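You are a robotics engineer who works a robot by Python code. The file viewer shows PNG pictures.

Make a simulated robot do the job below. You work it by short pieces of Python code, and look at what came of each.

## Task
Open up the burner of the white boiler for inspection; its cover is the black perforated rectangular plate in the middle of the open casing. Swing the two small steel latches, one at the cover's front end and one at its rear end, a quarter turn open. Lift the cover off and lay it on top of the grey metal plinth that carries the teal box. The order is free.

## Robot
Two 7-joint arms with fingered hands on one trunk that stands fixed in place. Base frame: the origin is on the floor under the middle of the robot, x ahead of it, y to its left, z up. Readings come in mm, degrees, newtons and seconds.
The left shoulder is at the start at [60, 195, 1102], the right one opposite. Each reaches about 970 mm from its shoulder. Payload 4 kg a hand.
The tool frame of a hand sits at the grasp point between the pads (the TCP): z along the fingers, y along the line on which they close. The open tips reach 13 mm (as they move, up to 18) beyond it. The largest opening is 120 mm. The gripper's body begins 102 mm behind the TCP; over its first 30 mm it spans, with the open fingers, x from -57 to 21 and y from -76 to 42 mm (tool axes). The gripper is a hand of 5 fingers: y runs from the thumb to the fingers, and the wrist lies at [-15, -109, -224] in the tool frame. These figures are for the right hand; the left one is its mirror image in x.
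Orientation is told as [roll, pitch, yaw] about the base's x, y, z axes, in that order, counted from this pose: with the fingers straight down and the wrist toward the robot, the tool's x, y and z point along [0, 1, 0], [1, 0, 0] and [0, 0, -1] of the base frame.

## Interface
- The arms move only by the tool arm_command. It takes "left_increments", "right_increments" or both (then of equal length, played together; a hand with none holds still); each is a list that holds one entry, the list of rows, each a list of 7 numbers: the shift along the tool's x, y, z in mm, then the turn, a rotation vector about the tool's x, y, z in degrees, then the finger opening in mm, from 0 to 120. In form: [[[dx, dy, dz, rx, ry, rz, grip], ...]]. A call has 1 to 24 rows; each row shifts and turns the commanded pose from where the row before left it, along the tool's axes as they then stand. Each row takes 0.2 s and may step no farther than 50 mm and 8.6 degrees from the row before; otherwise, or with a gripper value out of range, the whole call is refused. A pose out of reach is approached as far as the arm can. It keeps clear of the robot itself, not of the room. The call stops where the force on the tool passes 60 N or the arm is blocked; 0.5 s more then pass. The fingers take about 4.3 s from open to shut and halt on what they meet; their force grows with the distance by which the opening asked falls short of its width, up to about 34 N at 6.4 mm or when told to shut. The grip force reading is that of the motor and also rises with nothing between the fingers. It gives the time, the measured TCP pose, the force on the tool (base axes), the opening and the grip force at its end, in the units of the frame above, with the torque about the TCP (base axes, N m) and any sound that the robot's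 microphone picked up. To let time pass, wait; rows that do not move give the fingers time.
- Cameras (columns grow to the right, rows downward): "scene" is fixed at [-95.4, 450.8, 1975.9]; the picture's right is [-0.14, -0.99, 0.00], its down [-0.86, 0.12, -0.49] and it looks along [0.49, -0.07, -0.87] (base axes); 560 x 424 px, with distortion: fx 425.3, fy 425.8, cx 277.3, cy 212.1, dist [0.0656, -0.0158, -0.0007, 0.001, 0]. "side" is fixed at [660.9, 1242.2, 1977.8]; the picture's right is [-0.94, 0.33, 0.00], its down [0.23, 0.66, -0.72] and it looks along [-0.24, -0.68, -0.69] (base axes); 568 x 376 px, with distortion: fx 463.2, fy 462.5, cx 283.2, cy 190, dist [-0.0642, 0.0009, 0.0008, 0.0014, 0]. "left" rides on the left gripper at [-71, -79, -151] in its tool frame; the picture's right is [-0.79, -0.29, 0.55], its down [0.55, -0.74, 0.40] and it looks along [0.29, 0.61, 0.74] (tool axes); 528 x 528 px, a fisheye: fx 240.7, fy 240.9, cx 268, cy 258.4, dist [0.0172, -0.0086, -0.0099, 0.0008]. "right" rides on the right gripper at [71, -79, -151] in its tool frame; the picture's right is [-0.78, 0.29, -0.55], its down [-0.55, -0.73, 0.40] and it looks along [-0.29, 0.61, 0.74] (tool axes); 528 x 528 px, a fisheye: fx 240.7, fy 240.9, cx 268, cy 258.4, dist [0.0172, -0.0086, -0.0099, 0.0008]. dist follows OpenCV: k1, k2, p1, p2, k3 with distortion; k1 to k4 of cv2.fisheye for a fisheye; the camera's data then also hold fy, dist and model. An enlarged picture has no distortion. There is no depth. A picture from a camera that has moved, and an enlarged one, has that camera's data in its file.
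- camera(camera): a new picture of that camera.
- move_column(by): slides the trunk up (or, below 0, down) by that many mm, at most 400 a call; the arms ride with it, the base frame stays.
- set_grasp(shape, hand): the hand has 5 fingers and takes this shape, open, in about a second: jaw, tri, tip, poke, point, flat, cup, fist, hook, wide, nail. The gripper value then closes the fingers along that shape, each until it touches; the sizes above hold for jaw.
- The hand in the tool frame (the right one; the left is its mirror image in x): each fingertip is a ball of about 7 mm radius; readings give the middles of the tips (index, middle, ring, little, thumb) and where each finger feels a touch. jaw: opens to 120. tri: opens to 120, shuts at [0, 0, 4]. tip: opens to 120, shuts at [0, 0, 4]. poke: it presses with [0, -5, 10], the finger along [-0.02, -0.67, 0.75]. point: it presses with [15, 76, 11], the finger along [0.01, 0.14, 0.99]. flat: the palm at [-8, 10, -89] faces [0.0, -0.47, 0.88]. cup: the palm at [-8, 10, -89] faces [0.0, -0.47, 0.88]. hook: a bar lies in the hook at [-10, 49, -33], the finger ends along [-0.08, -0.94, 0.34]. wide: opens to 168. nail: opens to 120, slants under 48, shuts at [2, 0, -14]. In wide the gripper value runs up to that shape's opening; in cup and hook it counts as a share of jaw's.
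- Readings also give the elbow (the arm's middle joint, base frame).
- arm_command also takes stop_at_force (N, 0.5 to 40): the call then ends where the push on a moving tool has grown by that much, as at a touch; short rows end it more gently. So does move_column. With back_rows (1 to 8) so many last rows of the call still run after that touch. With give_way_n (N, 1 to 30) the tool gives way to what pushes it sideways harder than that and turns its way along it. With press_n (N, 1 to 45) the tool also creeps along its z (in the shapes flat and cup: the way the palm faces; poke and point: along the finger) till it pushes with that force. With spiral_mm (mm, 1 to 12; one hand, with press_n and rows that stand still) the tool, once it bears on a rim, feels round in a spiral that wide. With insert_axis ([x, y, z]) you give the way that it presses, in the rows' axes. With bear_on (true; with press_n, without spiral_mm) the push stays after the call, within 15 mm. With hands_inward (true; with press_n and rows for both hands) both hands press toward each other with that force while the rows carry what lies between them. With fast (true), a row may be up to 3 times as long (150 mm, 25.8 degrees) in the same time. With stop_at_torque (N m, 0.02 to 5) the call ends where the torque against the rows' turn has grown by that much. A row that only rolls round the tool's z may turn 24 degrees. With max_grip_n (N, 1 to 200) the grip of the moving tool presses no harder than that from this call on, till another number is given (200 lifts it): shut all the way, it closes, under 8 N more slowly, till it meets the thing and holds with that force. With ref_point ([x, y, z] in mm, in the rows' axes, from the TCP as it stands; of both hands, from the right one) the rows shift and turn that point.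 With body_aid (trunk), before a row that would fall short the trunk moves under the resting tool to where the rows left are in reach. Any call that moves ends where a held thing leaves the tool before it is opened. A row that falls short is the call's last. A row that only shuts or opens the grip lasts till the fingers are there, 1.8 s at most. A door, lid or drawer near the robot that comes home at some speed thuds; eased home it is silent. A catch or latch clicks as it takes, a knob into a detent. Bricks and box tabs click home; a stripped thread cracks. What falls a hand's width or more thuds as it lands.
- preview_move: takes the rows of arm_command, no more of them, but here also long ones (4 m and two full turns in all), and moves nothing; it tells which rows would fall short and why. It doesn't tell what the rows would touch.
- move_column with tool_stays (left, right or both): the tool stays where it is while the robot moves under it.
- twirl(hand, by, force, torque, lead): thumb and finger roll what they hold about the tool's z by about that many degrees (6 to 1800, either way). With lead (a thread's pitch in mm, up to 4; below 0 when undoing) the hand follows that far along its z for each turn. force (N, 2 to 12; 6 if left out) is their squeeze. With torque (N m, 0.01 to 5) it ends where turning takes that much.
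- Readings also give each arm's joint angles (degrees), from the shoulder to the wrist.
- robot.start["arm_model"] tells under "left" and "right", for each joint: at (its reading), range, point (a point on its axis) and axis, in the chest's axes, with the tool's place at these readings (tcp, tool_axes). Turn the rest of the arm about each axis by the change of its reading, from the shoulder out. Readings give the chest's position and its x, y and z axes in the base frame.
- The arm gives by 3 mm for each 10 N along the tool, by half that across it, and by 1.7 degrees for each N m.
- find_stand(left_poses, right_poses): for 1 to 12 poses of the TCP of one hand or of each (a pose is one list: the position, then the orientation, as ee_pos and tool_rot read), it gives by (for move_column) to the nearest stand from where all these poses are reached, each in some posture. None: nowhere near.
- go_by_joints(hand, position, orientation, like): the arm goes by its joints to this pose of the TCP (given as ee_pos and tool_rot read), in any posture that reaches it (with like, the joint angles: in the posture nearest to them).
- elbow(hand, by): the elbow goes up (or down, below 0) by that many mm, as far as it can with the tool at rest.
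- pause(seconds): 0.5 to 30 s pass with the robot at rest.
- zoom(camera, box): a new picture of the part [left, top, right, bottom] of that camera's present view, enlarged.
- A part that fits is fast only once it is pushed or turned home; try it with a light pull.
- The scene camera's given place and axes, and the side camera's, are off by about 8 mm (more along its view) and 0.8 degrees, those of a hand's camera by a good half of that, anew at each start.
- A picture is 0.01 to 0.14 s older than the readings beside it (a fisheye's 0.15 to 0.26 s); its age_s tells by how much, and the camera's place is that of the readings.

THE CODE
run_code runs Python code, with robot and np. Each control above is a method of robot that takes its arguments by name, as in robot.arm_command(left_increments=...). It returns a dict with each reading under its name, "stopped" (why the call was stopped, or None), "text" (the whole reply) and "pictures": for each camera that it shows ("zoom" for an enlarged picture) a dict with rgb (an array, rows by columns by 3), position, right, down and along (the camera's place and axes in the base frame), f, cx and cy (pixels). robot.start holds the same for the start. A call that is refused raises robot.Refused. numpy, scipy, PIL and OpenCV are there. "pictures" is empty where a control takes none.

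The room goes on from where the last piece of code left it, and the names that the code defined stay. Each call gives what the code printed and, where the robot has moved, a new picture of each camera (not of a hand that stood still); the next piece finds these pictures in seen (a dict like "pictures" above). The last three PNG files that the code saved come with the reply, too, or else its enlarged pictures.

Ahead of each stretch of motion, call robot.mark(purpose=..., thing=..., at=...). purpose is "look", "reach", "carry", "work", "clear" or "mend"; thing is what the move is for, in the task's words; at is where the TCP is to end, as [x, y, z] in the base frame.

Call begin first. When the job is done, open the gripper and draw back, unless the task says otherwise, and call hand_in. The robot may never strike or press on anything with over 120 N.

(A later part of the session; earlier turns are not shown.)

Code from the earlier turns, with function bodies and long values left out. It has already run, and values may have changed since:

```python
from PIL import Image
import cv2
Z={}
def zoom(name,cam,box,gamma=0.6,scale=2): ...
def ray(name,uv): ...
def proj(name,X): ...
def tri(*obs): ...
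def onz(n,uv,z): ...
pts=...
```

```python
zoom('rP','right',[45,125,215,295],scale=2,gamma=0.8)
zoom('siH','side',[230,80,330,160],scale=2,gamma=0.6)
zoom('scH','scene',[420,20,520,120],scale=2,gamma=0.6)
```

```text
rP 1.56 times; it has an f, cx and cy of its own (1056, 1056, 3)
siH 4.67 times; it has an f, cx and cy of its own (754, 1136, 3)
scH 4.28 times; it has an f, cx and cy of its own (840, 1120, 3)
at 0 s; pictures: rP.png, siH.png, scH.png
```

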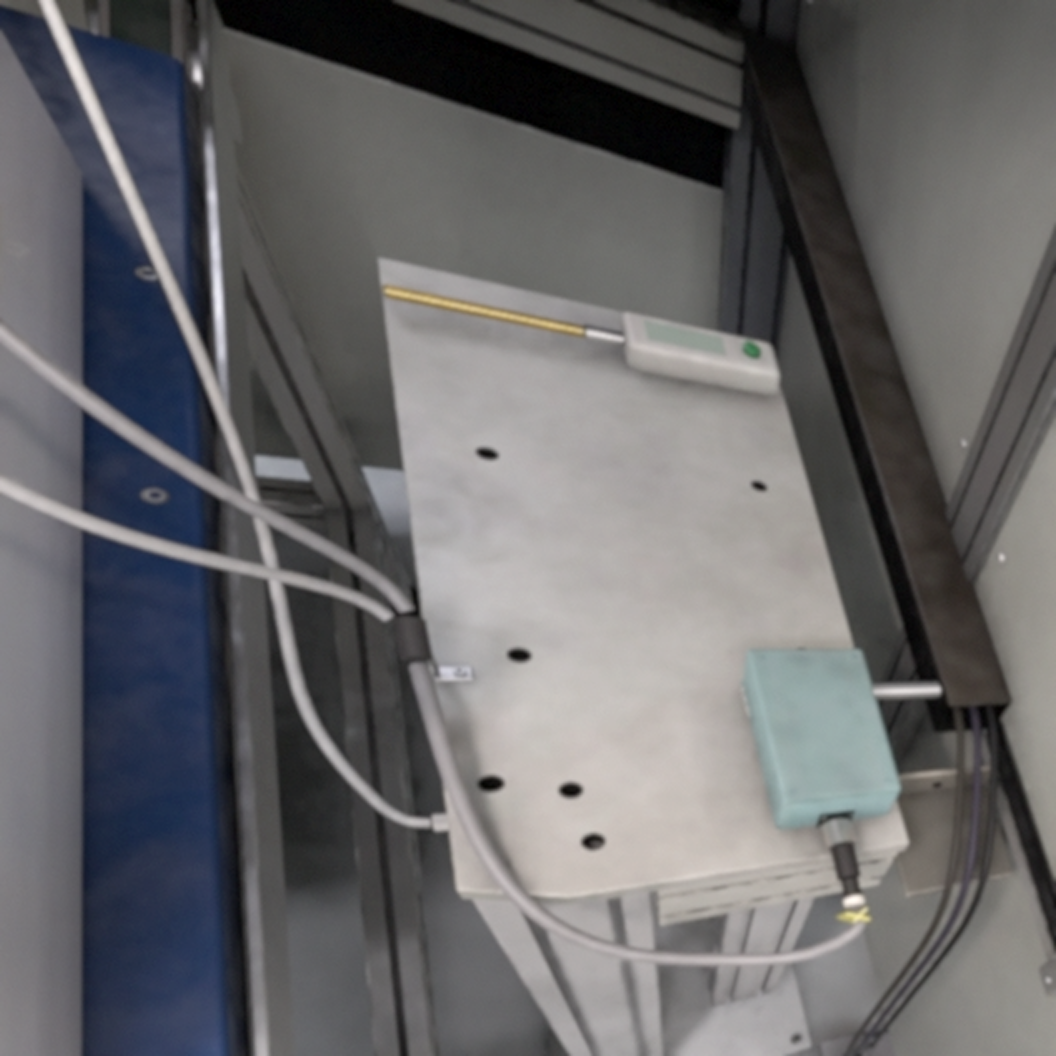

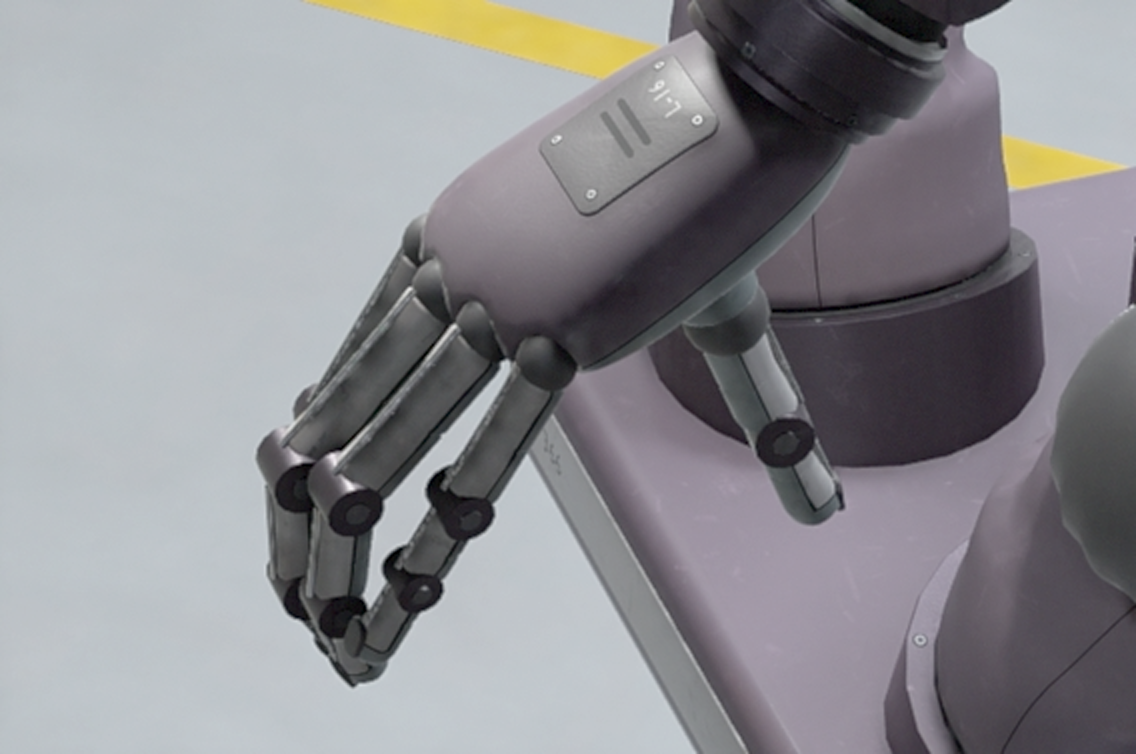

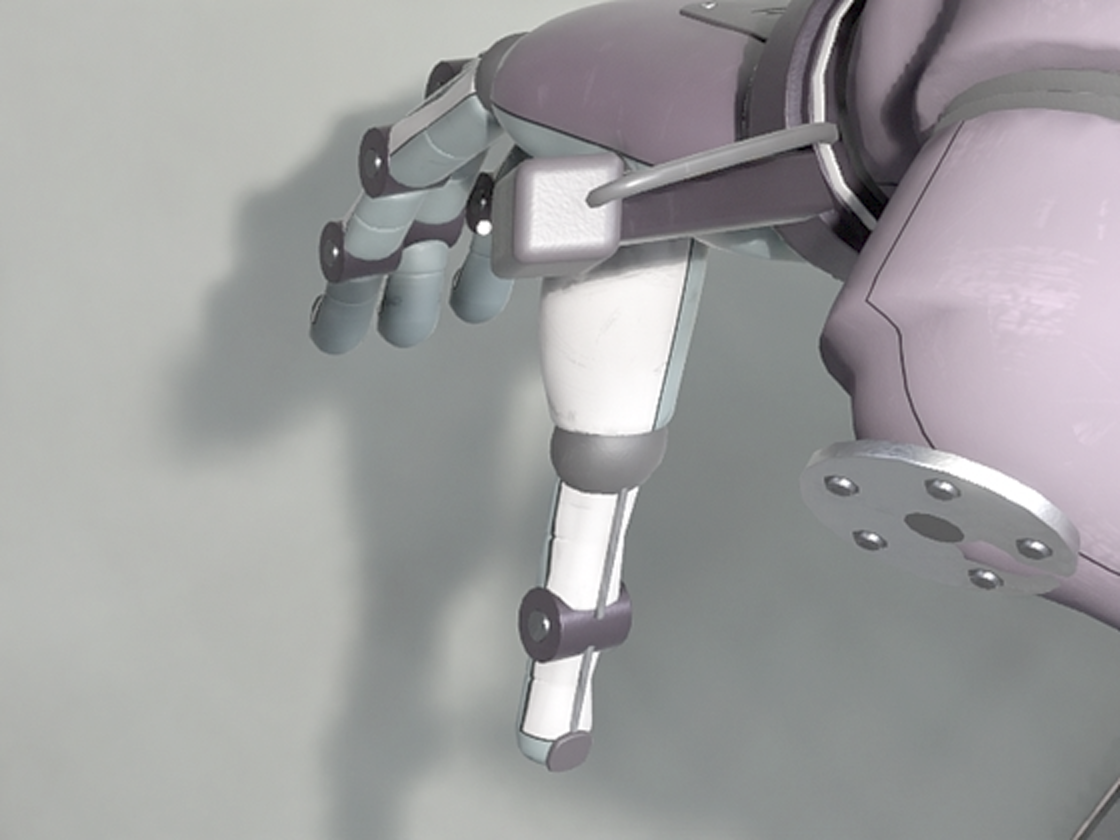

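```python
from scipy.spatial.transform import Rotation as Rot
from scipy.optimize import least_squares
R0=np.array([[0,1,0],[1,0,0],[0,0,-1.]]).T
def Rtool(rpy): return Rot.from_euler('xyz',rpy,degrees=True).as_matrix()@R0
def rpy_of(R): return Rot.from_matrix(R@R0.T).as_euler('xyz',degrees=True)
S=robot.start
def tipw(r,hand,i): return np.array(r[hand+'_ee_pos'])+Rtool(r[hand+'_tool_rot'])@np.array(r[hand+'_fingertips'][i])
def camof(n):
    return 'scene' if n.startswith('sc') else 'side' if n.startswith('si') else 'left' if n.startswith('l') else 'right'
OBS=dict(pts); del OBS['handle']
OBS.update({
'hA':[('scP',(384,437)),('siP',(589,476)),('lP',(183,604)),('rP',(487,453))],
'hB':[('scP',(590,241)),('siP',(404,388)),('lP',(262,395)),('rP',(758,486))],
'hC':[('siP',(725,303)),('lP',(400,626)),('rP',(519,655))],
'hD':[('scP',(824,686)),('siP',(783,206)),('lP',(577,619)),('rP',(570,790))],
'hE':[('scP',(894,716)),('siP',(800,172)),('lP',(653,614)),('rP',(593,842))],
'green':[('scP',(427,77)),('siP',(249,490)),('lP',(120,362)),('rP',(752,349))],
'ws1':[('scP',(955,63)),('siP',(335,134)),('lP',(434,102)),('rP',(1001,557))],
'ws2':[('siP',(213,241)),('lP',(274,137)),('rP',(963,442))],
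'pc':[('scP',(85,329)),('siP',(476,718)),('rP',(379,258))],
'F_fin_in':[('scF',(486,311)),('siF',(574,438)),('lF',(430,497))],
'F_fin_out':[('scF',(648,437)),('siF',(648,303)),('lF',(558,598))],
'F_il':[('scF',(405,355)),('siF',(587,573))],
'F_ir':[('scF',(482,278)),('siF',(497,540)),('lF',(466,408))],
'F_ol':[('scF',(638,535)),('siF',(685,380)),('lF',(610,640))],
'F_or':[('scF',(716,456)),('lF',(646,541))],
'R_fin_in':[('scR',(546,408)),('siR',(540,253)),('lR',(198,421))],
'R_fin_out':[('scR',(376,272)),('siR',(455,430)),('lR',(128,345))],
'R_il':[('scR',(620,573)),('siR',(615,266)),('lR',(284,486))],
'R_ir':[('scR',(710,487)),('siR',(521,228)),('lR',(322,406))],
'R_ol':[('scR',(376,380)),('siR',(499,510))],
'R_or':[('scR',(467,294)),('siR',(400,468)),('lR',(214,308))],
})
KNOWN=[('scH',(337,327),tipw(S,'right',0),1.5),('scH',(408,319),tipw(S,'right',1),1.5),('scH',(477,297),tipw(S,'right',2),1.5),('scH',(553,738),tipw(S,'right',4),1.5),('siH',(810,495),tipw(S,'left',4),1.5)]
CAMS=['scene','side','left','right']
ERR={c:np.zeros(6) for c in CAMS}
def campose(n,E=None):
    E=ERR if E is None else E
    p=Z[n]; e=E[camof(n)]
    R=np.array([p['right'],p['down'],p['along']]).T
    return np.array(p['position'])+R@e[:3], R@Rot.from_rotvec(np.radians(e[3:])).as_matrix()
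def proj(n,X,E=None):
    p=Z[n]; s=p['scale']; o,R=campose(n,E); d=R.T@(np.array(X,float)-o)
    return (np.array([p['cx']+p['f']*d[0]/d[2],p['cy']+p['f']*d[1]/d[2]])+.5)*s-.5
def ray(n,uv,E=None):
    p=Z[n]; s=p['scale']; o,R=campose(n,E)
    u=(uv[0]+0.5)/s-0.5; v=(uv[1]+0.5)/s-0.5
    d=R@np.array([(u-p['cx'])/p['f'],(v-p['cy'])/p['f'],1]); return o,d/np.linalg.norm(d)
def ba():
    keys=list(OBS)
    x0=np.concatenate([np.concatenate([ERR[c] for c in CAMS])]+[tri(*OBS[k])[0] for k in keys])
    def res(x):
        E={c:x[6*i:6*i+6] for i,c in enumerate(CAMS)}; r=[]
        for c in CAMS:
            sg=np.array([5,5,8,.5,.5,.5])*(1 if c in('scene','side') else .6); r.append(E[c]/sg)
        P={k:x[24+3*j:27+3*j] for j,k in enumerate(keys)}
        for k in keys:
            for n,uv in OBS[k]:
                o,d=ray(n,uv,E); v=P[k]-o; r.append(np.cross(v,d)/(0.3+0.0002*np.linalg.norm(v)))
        for n,uv,X,sg in KNOWN:
            o,d=ray(n,uv,E); r.append(np.cross(X-o,d)/sg)
        for grp in LEVEL:
            zs=np.array([P[k][2] for k in grp]); r.append((zs-zs.mean())/0.4)
        return np.concatenate(r)
    s=least_squares(res,x0)
    for i,c in enumerate(CAMS): ERR[c]=s.x[6*i:6*i+6]; print(c,ERR[c].round(2))
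    C=np.linalg.inv(s.jac.T@s.jac); sd=np.sqrt(np.diag(C))
    P={}
    for j,k in enumerate(keys):
        P[k]=s.x[24+3*j:27+3*j]; print(k,P[k].round(1),tri(*OBS[k])[1],sd[24+3*j:27+3*j].round(1))
    for n,uv,X,sg in KNOWN: print(n,uv,proj(n,X).round())
    print('cost',s.cost)
    return P
LEVEL=[['hA','hB','hC','hD','hE','pc'],['r1L','r7L','r7R','r1R'],['F_fin_in','F_fin_out','R_fin_in','R_fin_out']]
P=ba()
```

```text
scene [ 0.62  5.16 15.85 -0.88 -0.31 -0.39]
side [ 4.550e+00 -8.000e-01 -1.059e+01 -3.000e-01  2.400e-01 -1.000e-02]
left [ 3.21 -0.59  2.22  0.11 -0.12  0.64]
right [ 0.16 -1.33  0.2   0.06 -0.21  0.5 ]
r1L [ 406.8  757.4 1055.6] [0.5, 0.4, 0.5] [1.7 2.5 2.2]
r7L [ 334.6  685.3 1055.7] [0.2, 0.5, 0.5] [1.6 2.2 2.2]
r7R [ 389.9  630.5 1055.7] [0.1, 0.3, 0.3] [1.5 2.  2.2]
r1R [ 462.2  702.8 1055.6] [0.0, 0.0] [1.7 2.3 2.2]
screw [ 332.4  758.5 1050.7] [0.1, 0.0, 0.1] [1.7 2.5 2.3]
hA [779.4 502.5 897.4] [0.3, 0.3, 0.2, 0.3] [2.4 2.  3.1]
hB [899.7 381.7 897.7] [0.4, 0.7, 0.2, 0.7] [2.9 1.8 3.1]
hC [659.  381.7 897.4] [0.1, 0.1, 0.0] [2.  1.6 3.1]
hD [596.3 298.8 897.6] [0.2, 0.6, 0.3, 0.2] [1.8 1.4 3.1]
hE [574.5 267.2 897.4] [0.3, 0.1, 0.1, 0.4] [1.7 1.4 3.1]
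green [998.6 459.2 930.6] [0.4, 0.4, 0.2, 0.4] [3.3 2.2 3.1]
ws1 [919.1 183.4 982.3] [0.2, 0.4, 0.4, 0.4] [3.1 1.5 3. ]
ws2 [1006.3  270.7  985.8] [0.2, 0.4, 0.3] [3.4 1.7 3. ]
pc [872.5 656.2 897.1] [0.7, 1.1, 0.5] [2.9 2.7 3.1]
F_fin_in [ 360.1  610.3 1067.5] [0.2, 0.1, 0.1] [1.4 2.  2.1]
F_fin_out [ 346.8  597.3 1067.5] [0.0, 0.0, 0.0] [1.4 1.9 2.1]
F_il [ 361.8  619.  1057.2] [0.3, 0.3] [1.5 2.  2.2]
F_ir [ 368.5  612.3 1056.9] [0.0, 0.0, 0.0] [1.5 2.  2.2]
F_ol [ 343.3  600.2 1057. ] [0.2, 0.1, 0.1] [1.4 1.9 2.2]
F_or [ 349.7  593.5 1056.8] [0.1, 0.1] [1.5 2.  2.4]
R_fin_in [ 429.1  775.7 1067.7] [0.1, 0.0, 0.1] [1.7 2.6 2.2]
R_fin_out [ 442.5  789.  1067.5] [0.1, 0.1, 0.1] [1.8 2.6 2.2]
R_il [ 420.5  773.6 1057.2] [0.3, 0.1, 0.3] [1.7 2.6 2.2]
R_ir [ 427.1  767.1 1056.6] [0.1, 0.1, 0.2] [1.7 2.5 2.2]
R_ol [ 439.2  792.4 1057.2] [0.0, 0.0] [1.8 2.6 2.3]
R_or [ 445.7  785.8 1057.1] [0.2, 0.3, 0.3] [1.8 2.6 2.3]
scH (337, 327) [341. 327.]
scH (408, 319) [409. 322.]
scH (477, 297) [477. 297.]
scH (553, 738) [551. 737.]
siH (810, 495) [809. 498.]
cost 28.21843544252102
at 0 s; pictures: none, as the robot has not moved
```

```python
U=np.array([1,1,0])/2**.5; V=np.array([-1,1,0])/2**.5; W=np.array([0,0,1.])
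O=(P['r1L']+P['r7R'])/2; O[2]=0
O=(P['F_fin_in']+P['R_fin_in'])/2; O[2]=0
def toB(X): d=np.array(X)-O; return np.array([d@U,d@V,d[2]]).round(1)
def frB(b): return O+b[0]*U+b[1]*V+b[2]*W
print(O)
for k in P: print(k,toB(P[k]))
def ortho(n,z,ur,vr,res=4,grid=10,fn=None):
    us=np.arange(ur[1],ur[0],-1/res); vs=np.arange(vr[1],vr[0],-1/res)
    VV,UU=np.meshgrid(vs,us)
    X=O+UU[...,None]*U+VV[...,None]*V+z*W
    p=Z[n]; s=p['scale']; o,R=campose(n); d=(X-o)@R
    mx=((p['cx']+p['f']*d[...,0]/d[...,2]+.5)*s-.5).astype(np.float32); my=((p['cy']+p['f']*d[...,1]/d[...,2]+.5)*s-.5).astype(np.float32)
    im=cv2.remap(p['im'],mx,my,cv2.INTER_LINEAR); ov=im.copy()
    for u in range(int(np.ceil(ur[0]/grid))*grid,int(ur[1]),grid):
        y=int((ur[1]-u)*res); cv2.line(ov,(0,y),(im.shape[1],y),(0,255,0),1); cv2.putText(im,str(u),(2,y),0,.45,(255,255,0),1)
    for v in range(int(np.ceil(vr[0]/grid))*grid,int(vr[1]),grid):
        x=int((vr[1]-v)*res); cv2.line(ov,(x,0),(x,im.shape[0]),(0,255,0),1); cv2.putText(im,str(v),(x,12),0,.45,(255,255,0),1)
    im=cv2.addWeighted(im,.8,ov,.2,0)
    Image.fromarray(im).save(fn or 'o_'+n+'.png')
zoom('sc2','scene',[70,160,250,295]); zoom('si2','side',[220,225,400,365])
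ortho('sc2',1053.5,(-130,130),(-130,130),grid=20)
ortho('si2',1053.5,(-130,130),(-130,130),grid=20)
ortho('l1',1053.5,(-130,130),(-130,130),grid=20)
```

```text
[394.58946699 693.03694562   0.        ]
r1L [  54.2   36.9 1055.6]
r7L [ -47.9   36.9 1055.7]
r7R [ -47.5  -40.9 1055.7]
r1R [  54.7  -40.9 1055.6]
screw [   2.3   90.3 1050.7]
hA [ 137.4 -406.9  897.4]
hB [ 137.  -577.3  897.7]
hC [ -33.2 -407.1  897.4]
hD [-136.1 -421.4  897.6]
hE [-173.9 -428.3  897.4]
green [ 261.8 -592.4  930.6]
ws1 [  10.5 -731.3  982.3]
ws2 [ 134.  -731.2  985.8]
pc [ 311.9 -364.   897.1]
F_fin_in [ -82.9  -34.1 1067.5]
F_fin_out [-101.5  -33.9 1067.5]
F_il [ -75.5  -29.2 1057.2]
F_ir [ -75.5  -38.6 1056.9]
F_ol [-102.   -29.4 1057. ]
F_or [-102.1  -38.7 1056.8]
R_fin_in [  82.9   34.1 1067.7]
R_fin_out [ 101.7   34.  1067.5]
R_il [  75.3   38.6 1057.2]
R_ir [  75.3   29.3 1056.6]
R_ol [ 101.8   38.7 1057.2]
R_or [ 101.8   29.5 1057.1]
sc2 3.12 times; it has an f, cx and cy of its own (840, 1120, 3)
si2 2.65 times; it has an f, cx and cy of its own (754, 1136, 3)
at 0 s; pictures: o_sc2.png, o_si2.png, o_l1.png
```

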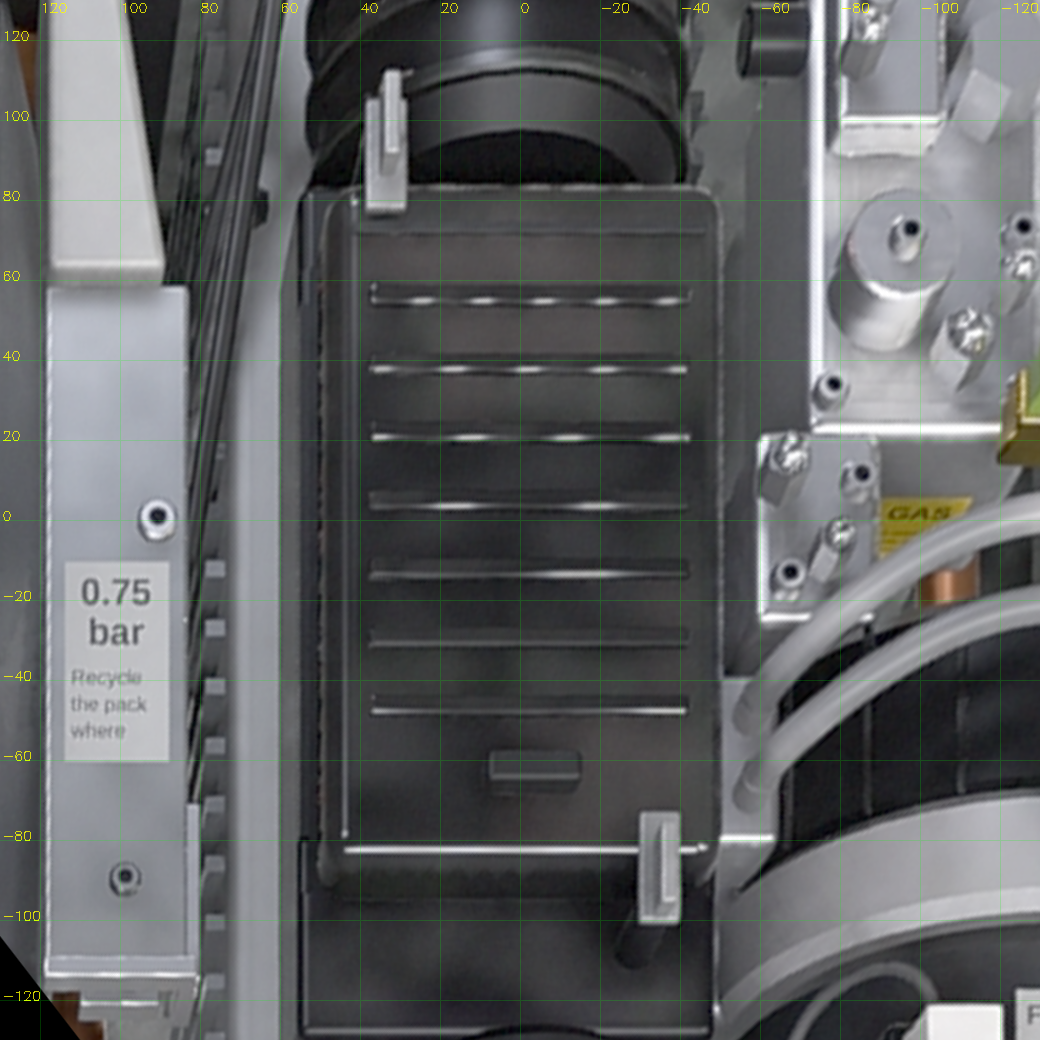

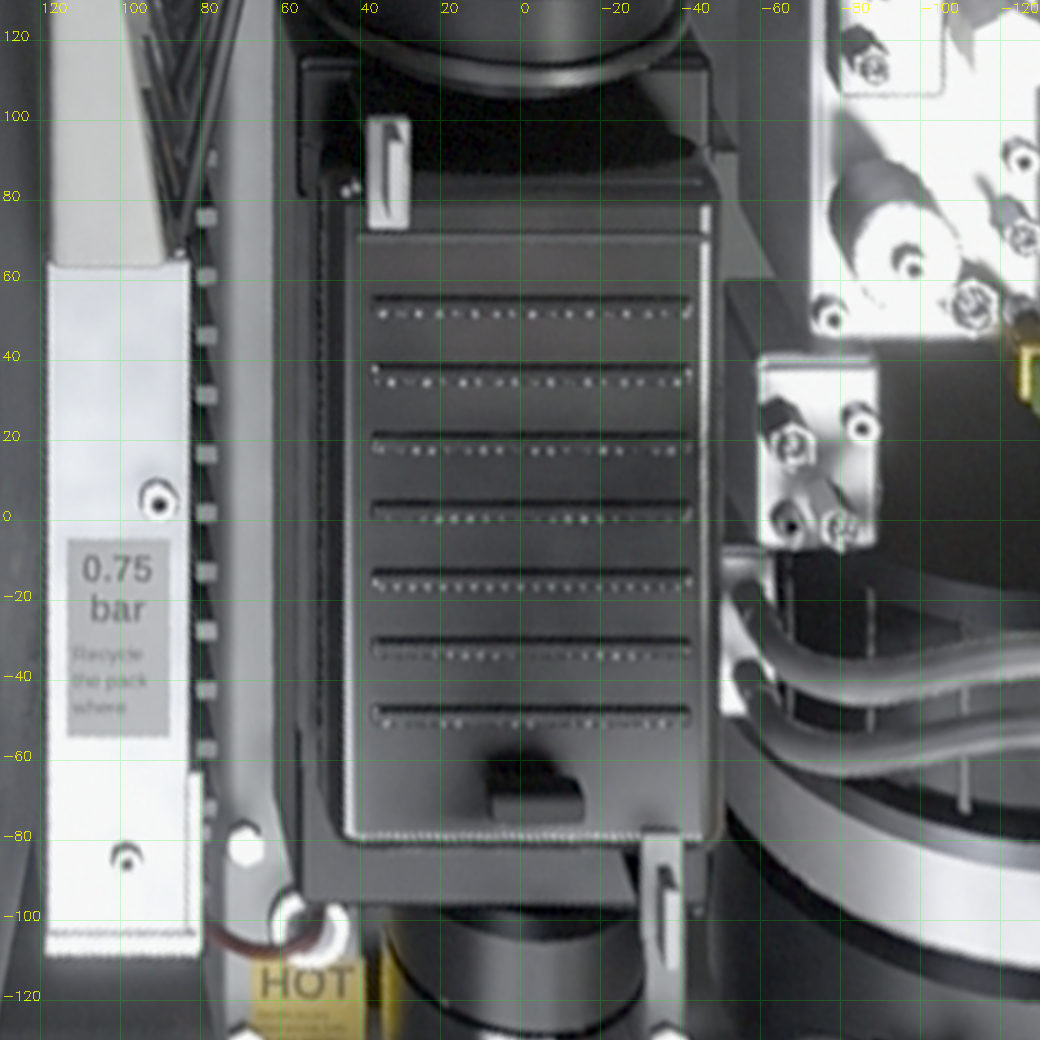

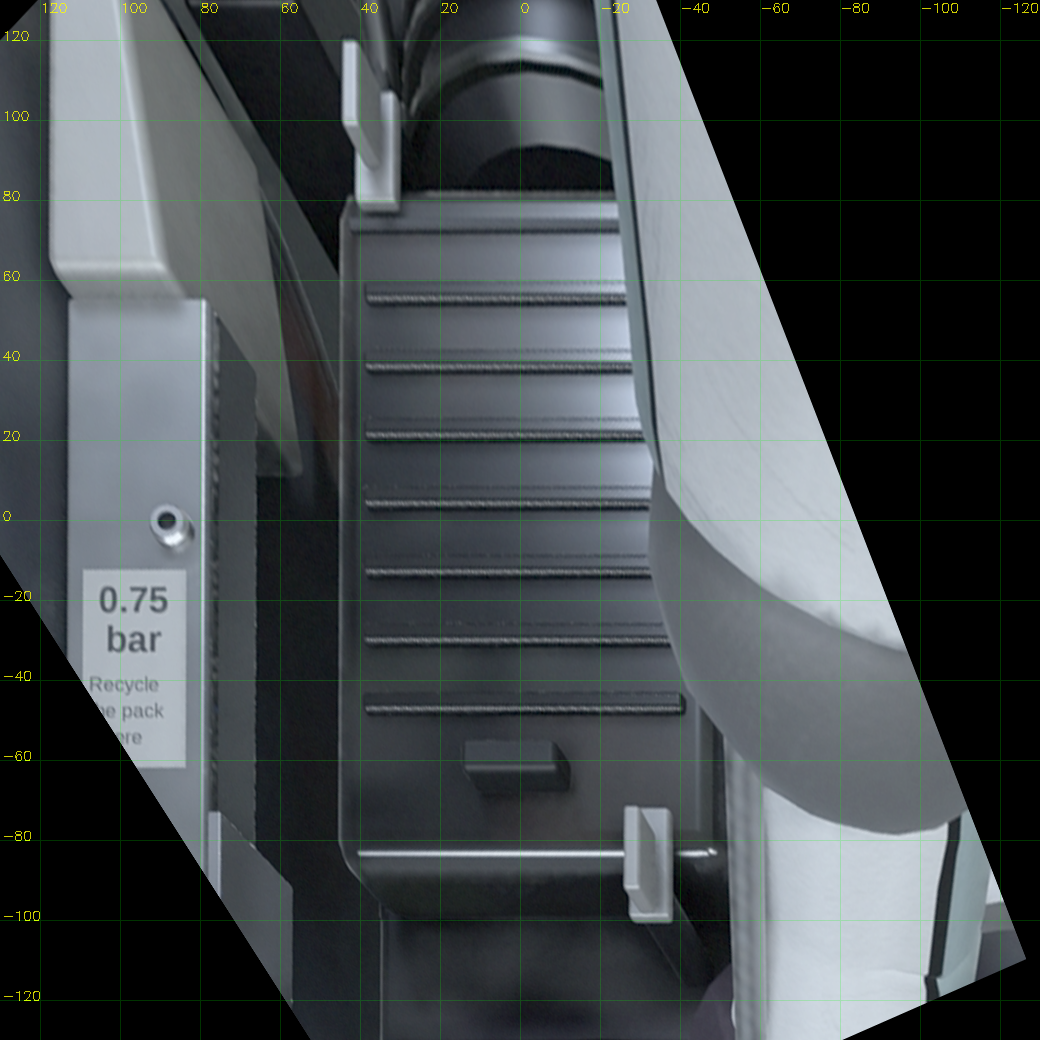

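```python
def vline(n,a,b):
    # horizontal line (normal, offset) of vertical plane through the camera and mid of two edge pixels
    o,d1=ray(n,a); _,d2=ray(n,b)
    h1=d1[:2]/np.linalg.norm(d1[:2]); h2=d2[:2]/np.linalg.norm(d2[:2]); h=(h1+h2); h/=np.linalg.norm(h)
    nn=np.array([-h[1],h[0]]); return nn,nn@o[:2],np.arccos(h1@h2),o[:2]
L=[vline('scF',(615,585),(722,535)),vline('lF',(700,491),(712,605))]
c=np.linalg.solve([l[0] for l in L],[l[1] for l in L]); print('post F',toB([*c,0]),[l[2]*np.linalg.norm(c-l[3]) for l in L])
for k,ob in {'capnutA':[('sc1',(728,148)),('si1',(241,343))],'capnutB':[('sc1',(833,158)),('si1',(235,266))],
 'screwA':[('sc1',(824,222)),('si1',(278,285))],'screwB':[('sc1',(800,106)),('si1',(172,331))],'screwV':[('sc1',(706,74)),('si1',(151,425))],
 'blk_corner_rl':[('sc1',(688,162)),('si1',(238,418))],'blk_corner_fl':[('sc1',(838,272)),('si1',(314,283))],
 'hose1base':[('sc1',(912,350)),('si1',(344,252))],'hose2base':[('sc1',(978,400)),('si1',(375,196))]}.items():
    X,e=tri(*ob); print(k,toB(X),e)
for yaw in (-45,45,135):
  for nm,b in (('F',(-93,-34,1068)),('R',(93,34,1068)),('C',(0,-2,1048)),('P',(80,-490,912))):
    r=robot.find_stand(left_poses=[list(frB(b).round(1))+[0,0,yaw]]); print(nm,yaw,frB(b).round(),r['text'][:150].replace('\n',' | '))
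zoom('sc3','scene',[148,192,198,232]); zoom('si3','side',[262,262,312,306]);zoom('sc4','scene',[110,222,175,268])
```

```text
post F [-96.4 -33.8   0. ] [np.float64(9.768671429298342), np.float64(10.137828787852946)]
capnutA [  17.3  -68.7 1051.8] [0.0, 0.0]
capnutB [  -3.   -80.5 1052.3] [0.2, 0.2]
screwA [  -7.8  -70.2 1043.8] [0.0, 0.0]
screwB [  17.   -88.5 1043.8] [0.3, 0.3]
screwV [  42.1  -82.4 1039.4] [0.1, 0.1]
blk_corner_rl [  29.8  -63.9 1038.2] [0.4, 0.4]
blk_corner_fl [ -16.   -64.1 1038.2] [0.5, 0.5]
hose1base [ -35.9  -63.7 1026.3] [0.2, 0.2]
hose2base [ -56.   -63.7 1026.5] [0.3, 0.3]
F -45 [ 353.  603. 1068.] by: 0.0
R -45 [ 436.  783. 1068.] by: None
C -45 [ 396.  692. 1048.] by: 0.0
P -45 [798. 403. 912.] by: None
F 45 [ 353.  603. 1068.] by: 0.0
R 45 [ 436.  783. 1068.] by: 0.0
C 45 [ 396.  692. 1048.] by: 0.0
P 45 [798. 403. 912.] by: 0.0
F 135 [ 353.  603. 1068.] by: 0.0
R 135 [ 436.  783. 1068.] by: None
C 135 [ 396.  692. 1048.] by: 0.0
P 135 [798. 403. 912.] by: None
sc3 10.54 times; it has an f, cx and cy of its own (840, 1120, 3)
si3 8.48 times; it has an f, cx and cy of its own (754, 1136, 3)
sc4 8.75 times; it has an f, cx and cy of its own (840, 1120, 3)
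at 0 s; pictures: scene, side, sc3.png, si3.png, sc4.png
```

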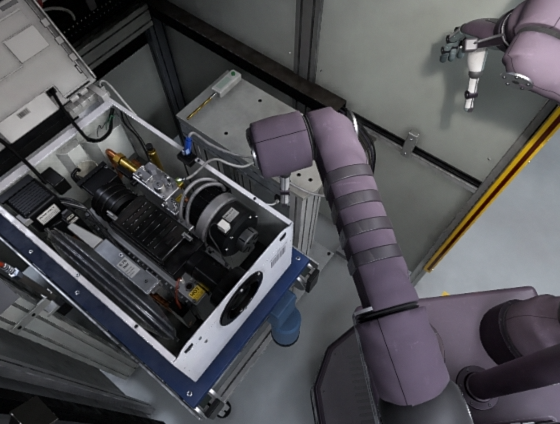

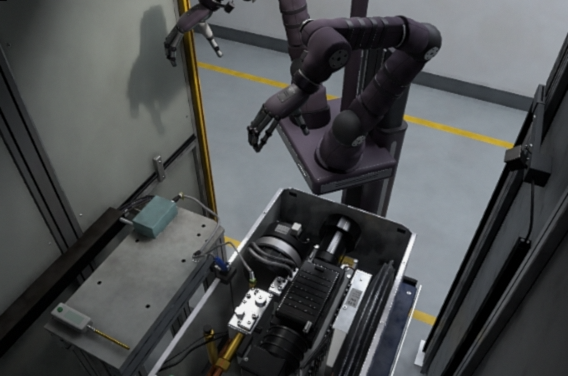

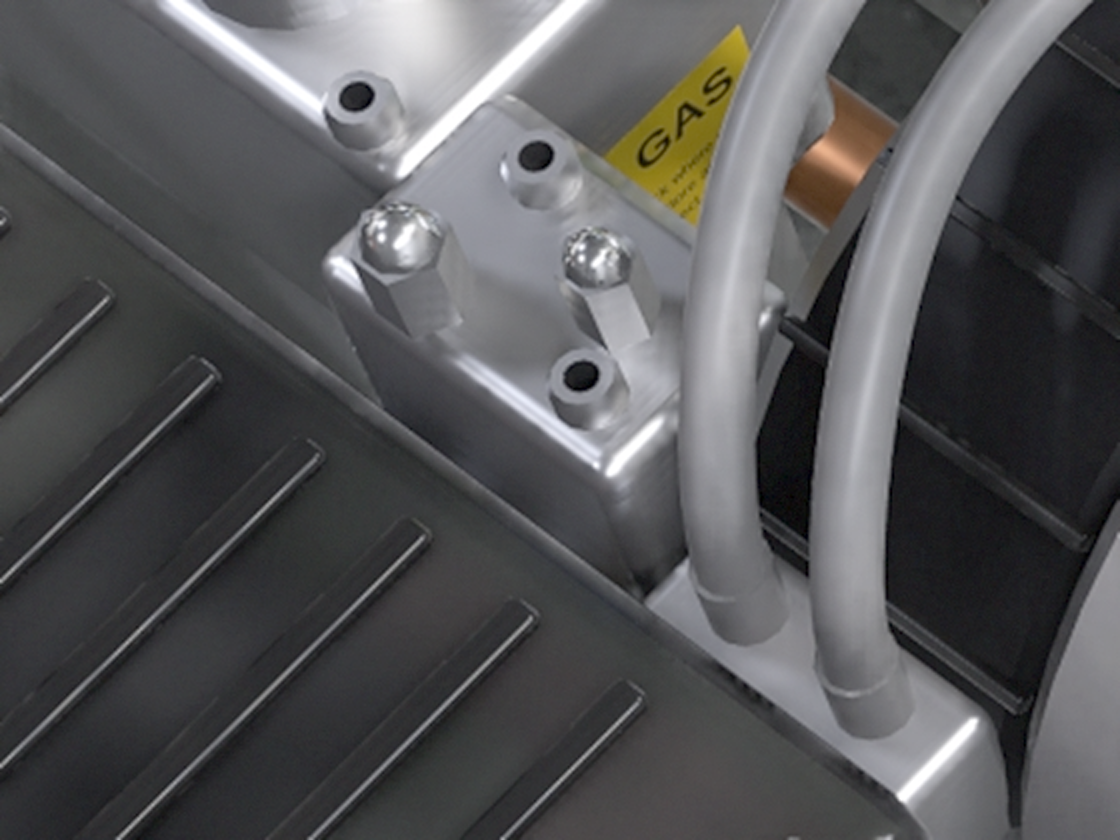

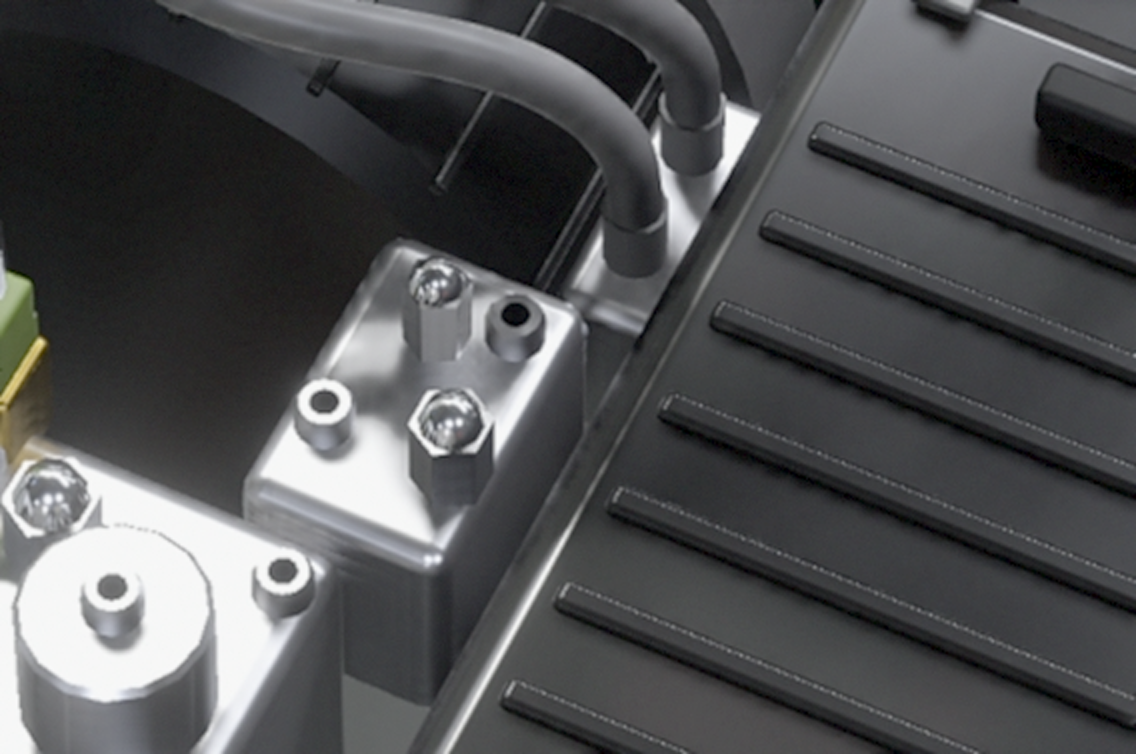

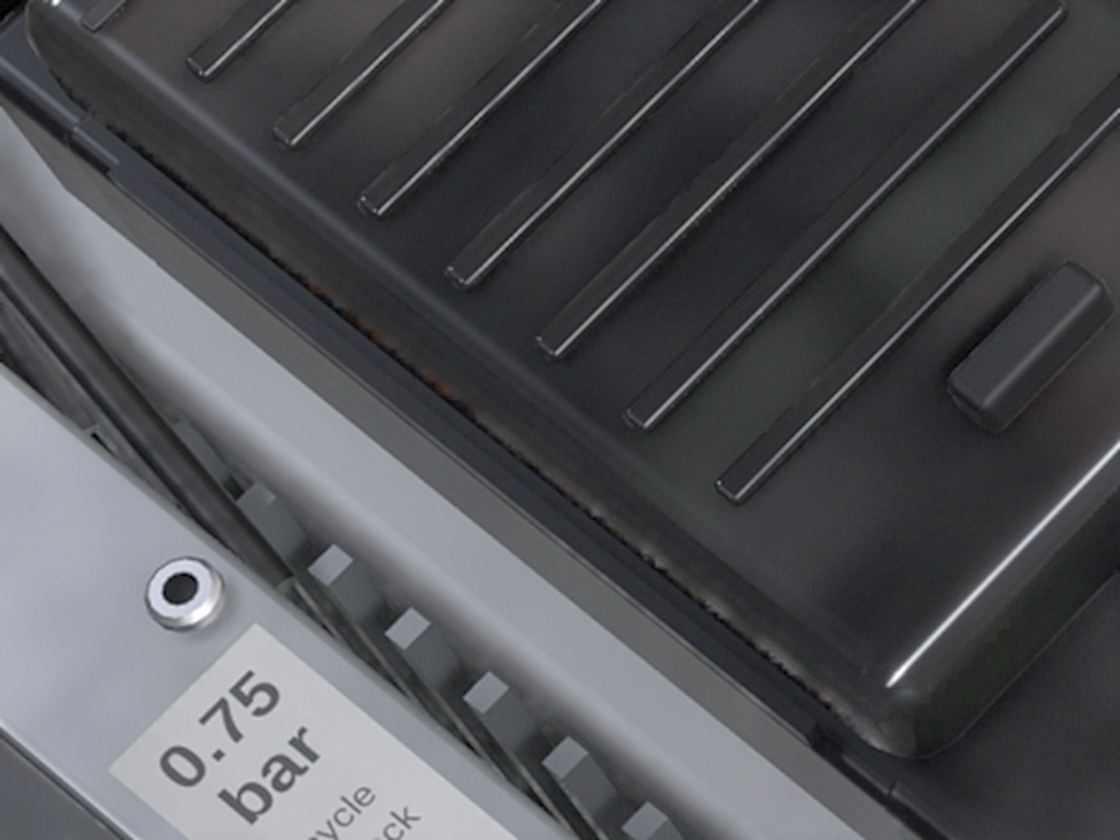

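```python
AM=S['arm_model']['left']
q0=np.array(AM['at']); QR=np.array(AM['range']); PT=np.array(AM['point']); AX=np.array(AM['axis']); AX/=np.linalg.norm(AX,axis=1)[:,None]
CH=np.array(S['chest position'])
def fk(q,ch=None,full=False):
    ch=CH if ch is None else ch
    R=np.eye(3); t=np.zeros(3); J=[]
    for i in range(7):
        J.append(R@PT[i]+t+ch)
        Ri=Rot.from_rotvec(AX[i]*np.radians(q[i]-q0[i])).as_matrix(); ti=PT[i]-Ri@PT[i]
        t=R@ti+t; R=R@Ri
    p=R@np.array(AM['tcp'])+t+ch; Rt=R@np.array(AM['tool_axes']).T
    return (p,Rt,np.array(J)) if full else (p,Rt)
def ik(p,R,qi=None,ch=None,w=0.01):
    qi=q0 if qi is None else np.array(qi)
    def f(q):
        a,b=fk(q,ch); return np.concatenate([a-p,5*np.degrees(Rot.from_matrix(b@R.T).as_rotvec()),w*(q-qi)])
    s=least_squares(f,np.clip(qi,QR[:,0]+3.1,QR[:,1]-3.1),bounds=(QR[:,0]+3,QR[:,1]-3))
    return s.x,np.linalg.norm(s.fun[:6])
def rot(ax,deg): return Rot.from_rotvec(np.array(ax,float)*np.radians(deg)).as_matrix()
print(fk(q0))
for yaw in(-45,135):
  for lean in (0,10,15,20,25,30):
    R=rot(V,-lean)@Rtool([0,0,yaw])
    q,e=ik(frB((93,34,1068)),R); 
    R2=rot(W,90 if yaw<0 else -90)@R
    q2,e2=ik(frB((96,31,1068)),R2,q)
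    r=robot.find_stand(left_poses=[list(frB((93,34,1068)))+list(rpy_of(R))])
    print(yaw,lean,(R@[15,-109,-224])@U,q.round(),round(e,1),q2.round(),round(e2,1),r['by'])
for yaw in (-45,-30,-15,0,20,45,70,90,110,135):
    q,e=ik(frB((80,-490,912)),Rtool([0,0,yaw])); print('P',yaw,q.round(),round(e,1))
for yaw in (-45,135):
    q,e=ik(frB((0,-2,1050)),Rtool([0,0,yaw])); print('C',yaw,q.round(),round(e,1))
    q,e=ik(frB((-93,-34,1068)),Rtool([0,0,yaw])); print('F',yaw,q.round(),round(e,1))
```

```text
(array([ 358.9,  384.9, 1282.1]), array([[-3.e-04,  1.e+00,  5.e-04],
       [ 1.e+00,  3.e-04,  8.e-04],
       [ 8.e-04,  5.e-04, -1.e+00]]))
-45 0 15.00000000000001 [ 68.  61. 127.  22. -90. 110. -81.] 35.4 [  51.   58.  144.    5. -150.   82.   -9.] 63.7 None
-45 10 -24.125075502209263 [ 69.  61. 127.  22. -89. 106. -87.] 7.6 [  47.   59.  144.    5. -161.   81.   -9.] 70.3 None
-45 15 -43.4865787086286 [ 68.  47.  52.  20. -15.  94. -99.] 0.0 [ 55.  19.  13.  83. -52.  34.  25.] 0.0 None
-45 20 -62.51712279316114 [  70.   38.   31.   35.    8.   83. -107.] 0.0 [  3.  37. -66.  72.  15.  32. -17.] 0.0 None
-45 25 -81.07187382436693 [  72.   33.   27.   45.   15.   75. -113.] 0.0 [ -0.  44. -75.  71.  23.  33. -21.] 0.0 0.0
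-45 30 -99.0096189432334 [  73.   29.   24.   52.   21.   69. -120.] 0.0 [ -2.  50. -82.  71.  28.  33. -24.] 0.0 0.0
135 0 -15.00000000000001 [ 28.  42. -25.  47. -35.  81.  96.] 0.0 [ 52.  20.   5.  72. -16.  36.   0.] 0.0 None
135 10 -53.66930809257551 [ 18.  34. -36.  66. -35.  65. 107.] 0.0 [ 56.  23.   6.  65.   2.  41. -11.] 0.0 0.0
135 15 -72.46435349730066 [ 13.  32. -41.  73. -37.  58. 113.] 0.0 [ 58.  24.   5.  62.  10.  45. -15.] 0.0 0.0
135 20 -90.70790141673841 [  5.  33. -52.  79. -34.  49. 116.] 0.0 [ 56.  26.  -2.  57.  22.  49. -20.] 0.0 0.0
135 25 -108.26110743546641 [ -4.  42. -71.  81. -14.  40. 108.] 0.0 [ 48.  30. -22.  52.  42.  57. -27.] 0.0 0.0
135 30 -124.99038105676658 [ -7.  48. -81.  84.  -1.  34. 103.] 0.0 [ 46.  33. -32.  48.  55.  63. -29.] 0.0 0.0
P -45 [ 28.  81. 103.  22. -89.  78. -55.] 9.5
P -30 [ 24.  65.  31.  33. -22.  55. -46.] 0.0
P -15 [ 22.  57.  18.  49. -20.  40. -27.] 0.0
P 0 [ 15.  53.   5.  58. -23.  30.  -4.] 0.0
P 20 [  2.  54. -16.  63. -26.  25.  27.] 0.0
P 45 [ -7.  60. -29.  61. -32.  33.  62.] 0.0
P 70 [ -3.  67. -22.  47. -41.  56.  86.] 0.0
P 90 [ 10.  80.  32.  22. -89.  86.  98.] 6.1
P 110 [ 10.  80.  35.  22. -90.  95. 116.] 34.7
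P 135 [ 11.  80.  43.  22. -90. 105. 137.] 69.4
C -45 [ 66.  30.  20.  51.  14.  89. -97.] 0.0
F -45 [-65. -54. -65.  92. -40.  85. -57.] 0.0
C 135 [ 11.  23. -32.  86. -43.  71. 114.] 0.0
F 135 [ 17.   5. -12. 108. -53.  78. 128.] 0.0
at 0 s; pictures: scene, side
```

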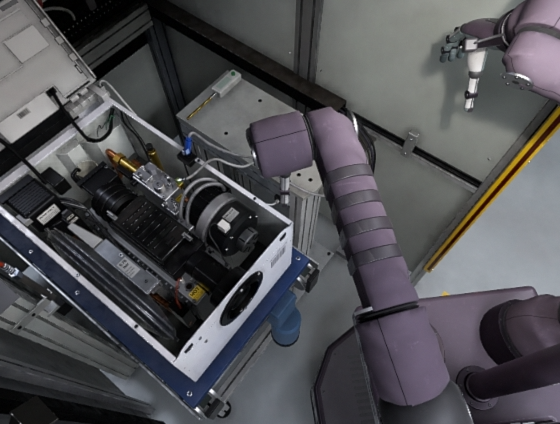

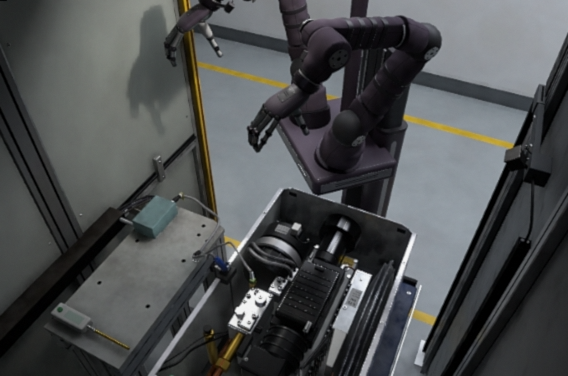

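```python
for k,ob in {'rimscrew1':[('scP',(219,600)),('siP',(901,307))],'rimscrew2':[('scP',(556,829)),('siP',(1028,123)),('lP',(330,965))],
 'bluetop':[('scP',(160,462)),('siP',(845,292))],'greenconn':[('scP',(97,718)),('siP',(984,375))],
 'arc_green':[('scP',(310,595)),('siP',(900,236))],'arc_blue':[('scP',(180,436)),('siP',(828,277))],
 'splice':[('siP',(776,276)),('lP',(370,667)),('rP',(412,637))],
 'teal_rl':[('siP',(609,184)),('lP',(475,395)),('rP',(747,651))],'teal_rr':[('siP',(531,151)),('lP',(507,287)),('rP',(860,651))],
 'probe_tip':[('scP',(153,349)),('siP',(514,636)),('rP',(386,291))],'probe_body':[('scP',(350,195)),('siP',(372,525))]}.items():
    X,e=tri(*ob); print(k,toB(X),e)
for uv in [(184,560),(476,718),(879,183),(530,190)]: print('plinth',toB(onz('siP',uv,897.4)))
def onplane(n,uv,p0,nn):
    o,d=ray(n,uv); return o+d*((p0-o)@nn)/(d@nn)
pl=np.array(S['left_ee_pos'])
for uv in [(725,325),(778,432),(810,495)]:
    print('thumb',(R0.T@(onplane('siH',uv,pl,np.array([0,1,0]))-pl)).round(1))
zoom('scT','scene',[250,160,330,220]); zoom('lT','left',[200,330,330,430]); Image.fromarray(Z['si2']['im']).save('si2b.png')
```

```text
rimscrew1 [  22.8 -200.  1080. ] [0.5, 0.5]
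rimscrew2 [-157.7 -200.1 1080.5] [0.3, 0.3, 0.1]
bluetop [  58.  -215.  1128.9] [0.4, 0.4]
greenconn [  34.3 -133.6 1060.5] [0.6, 0.6]
arc_green [ -15.4 -219.4 1098.1] [1.7, 1.7]
arc_blue [  56.5 -227.2 1135.1] [0.1, 0.1]
splice [ -47.9 -363.7  938.9] [0.3, 0.1, 0.2]
teal_rl [ -63.2 -530.5  947.7] [1.5, 1.9, 0.4]
teal_rr [ -62.8 -605.7  949.2] [0.2, 0.9, 1.0]
probe_tip [ 261.6 -368.3  912.6] [0.3, 0.3, 0.6]
probe_body [ 243.  -504.1  923.5] [1.4, 1.4]
plinth [ 311.8 -617.6  897.4]
plinth [ 312.4 -362.4  897.4]
plinth [-192.3 -362.6  897.4]
plinth [ -59.8 -619.3  897.4]
thumb [  0.  -41.4 -59.5]
thumb [  0.  -57.3 -21.7]
thumb [  0.  -67.4   1.6]
scT 7.00 times; it has an f, cx and cy of its own (840, 1120, 3)
lT 3.27 times; it has an f, cx and cy of its own (1056, 1056, 3)
at 0 s; pictures: scT.png, lT.png, si2b.png
```

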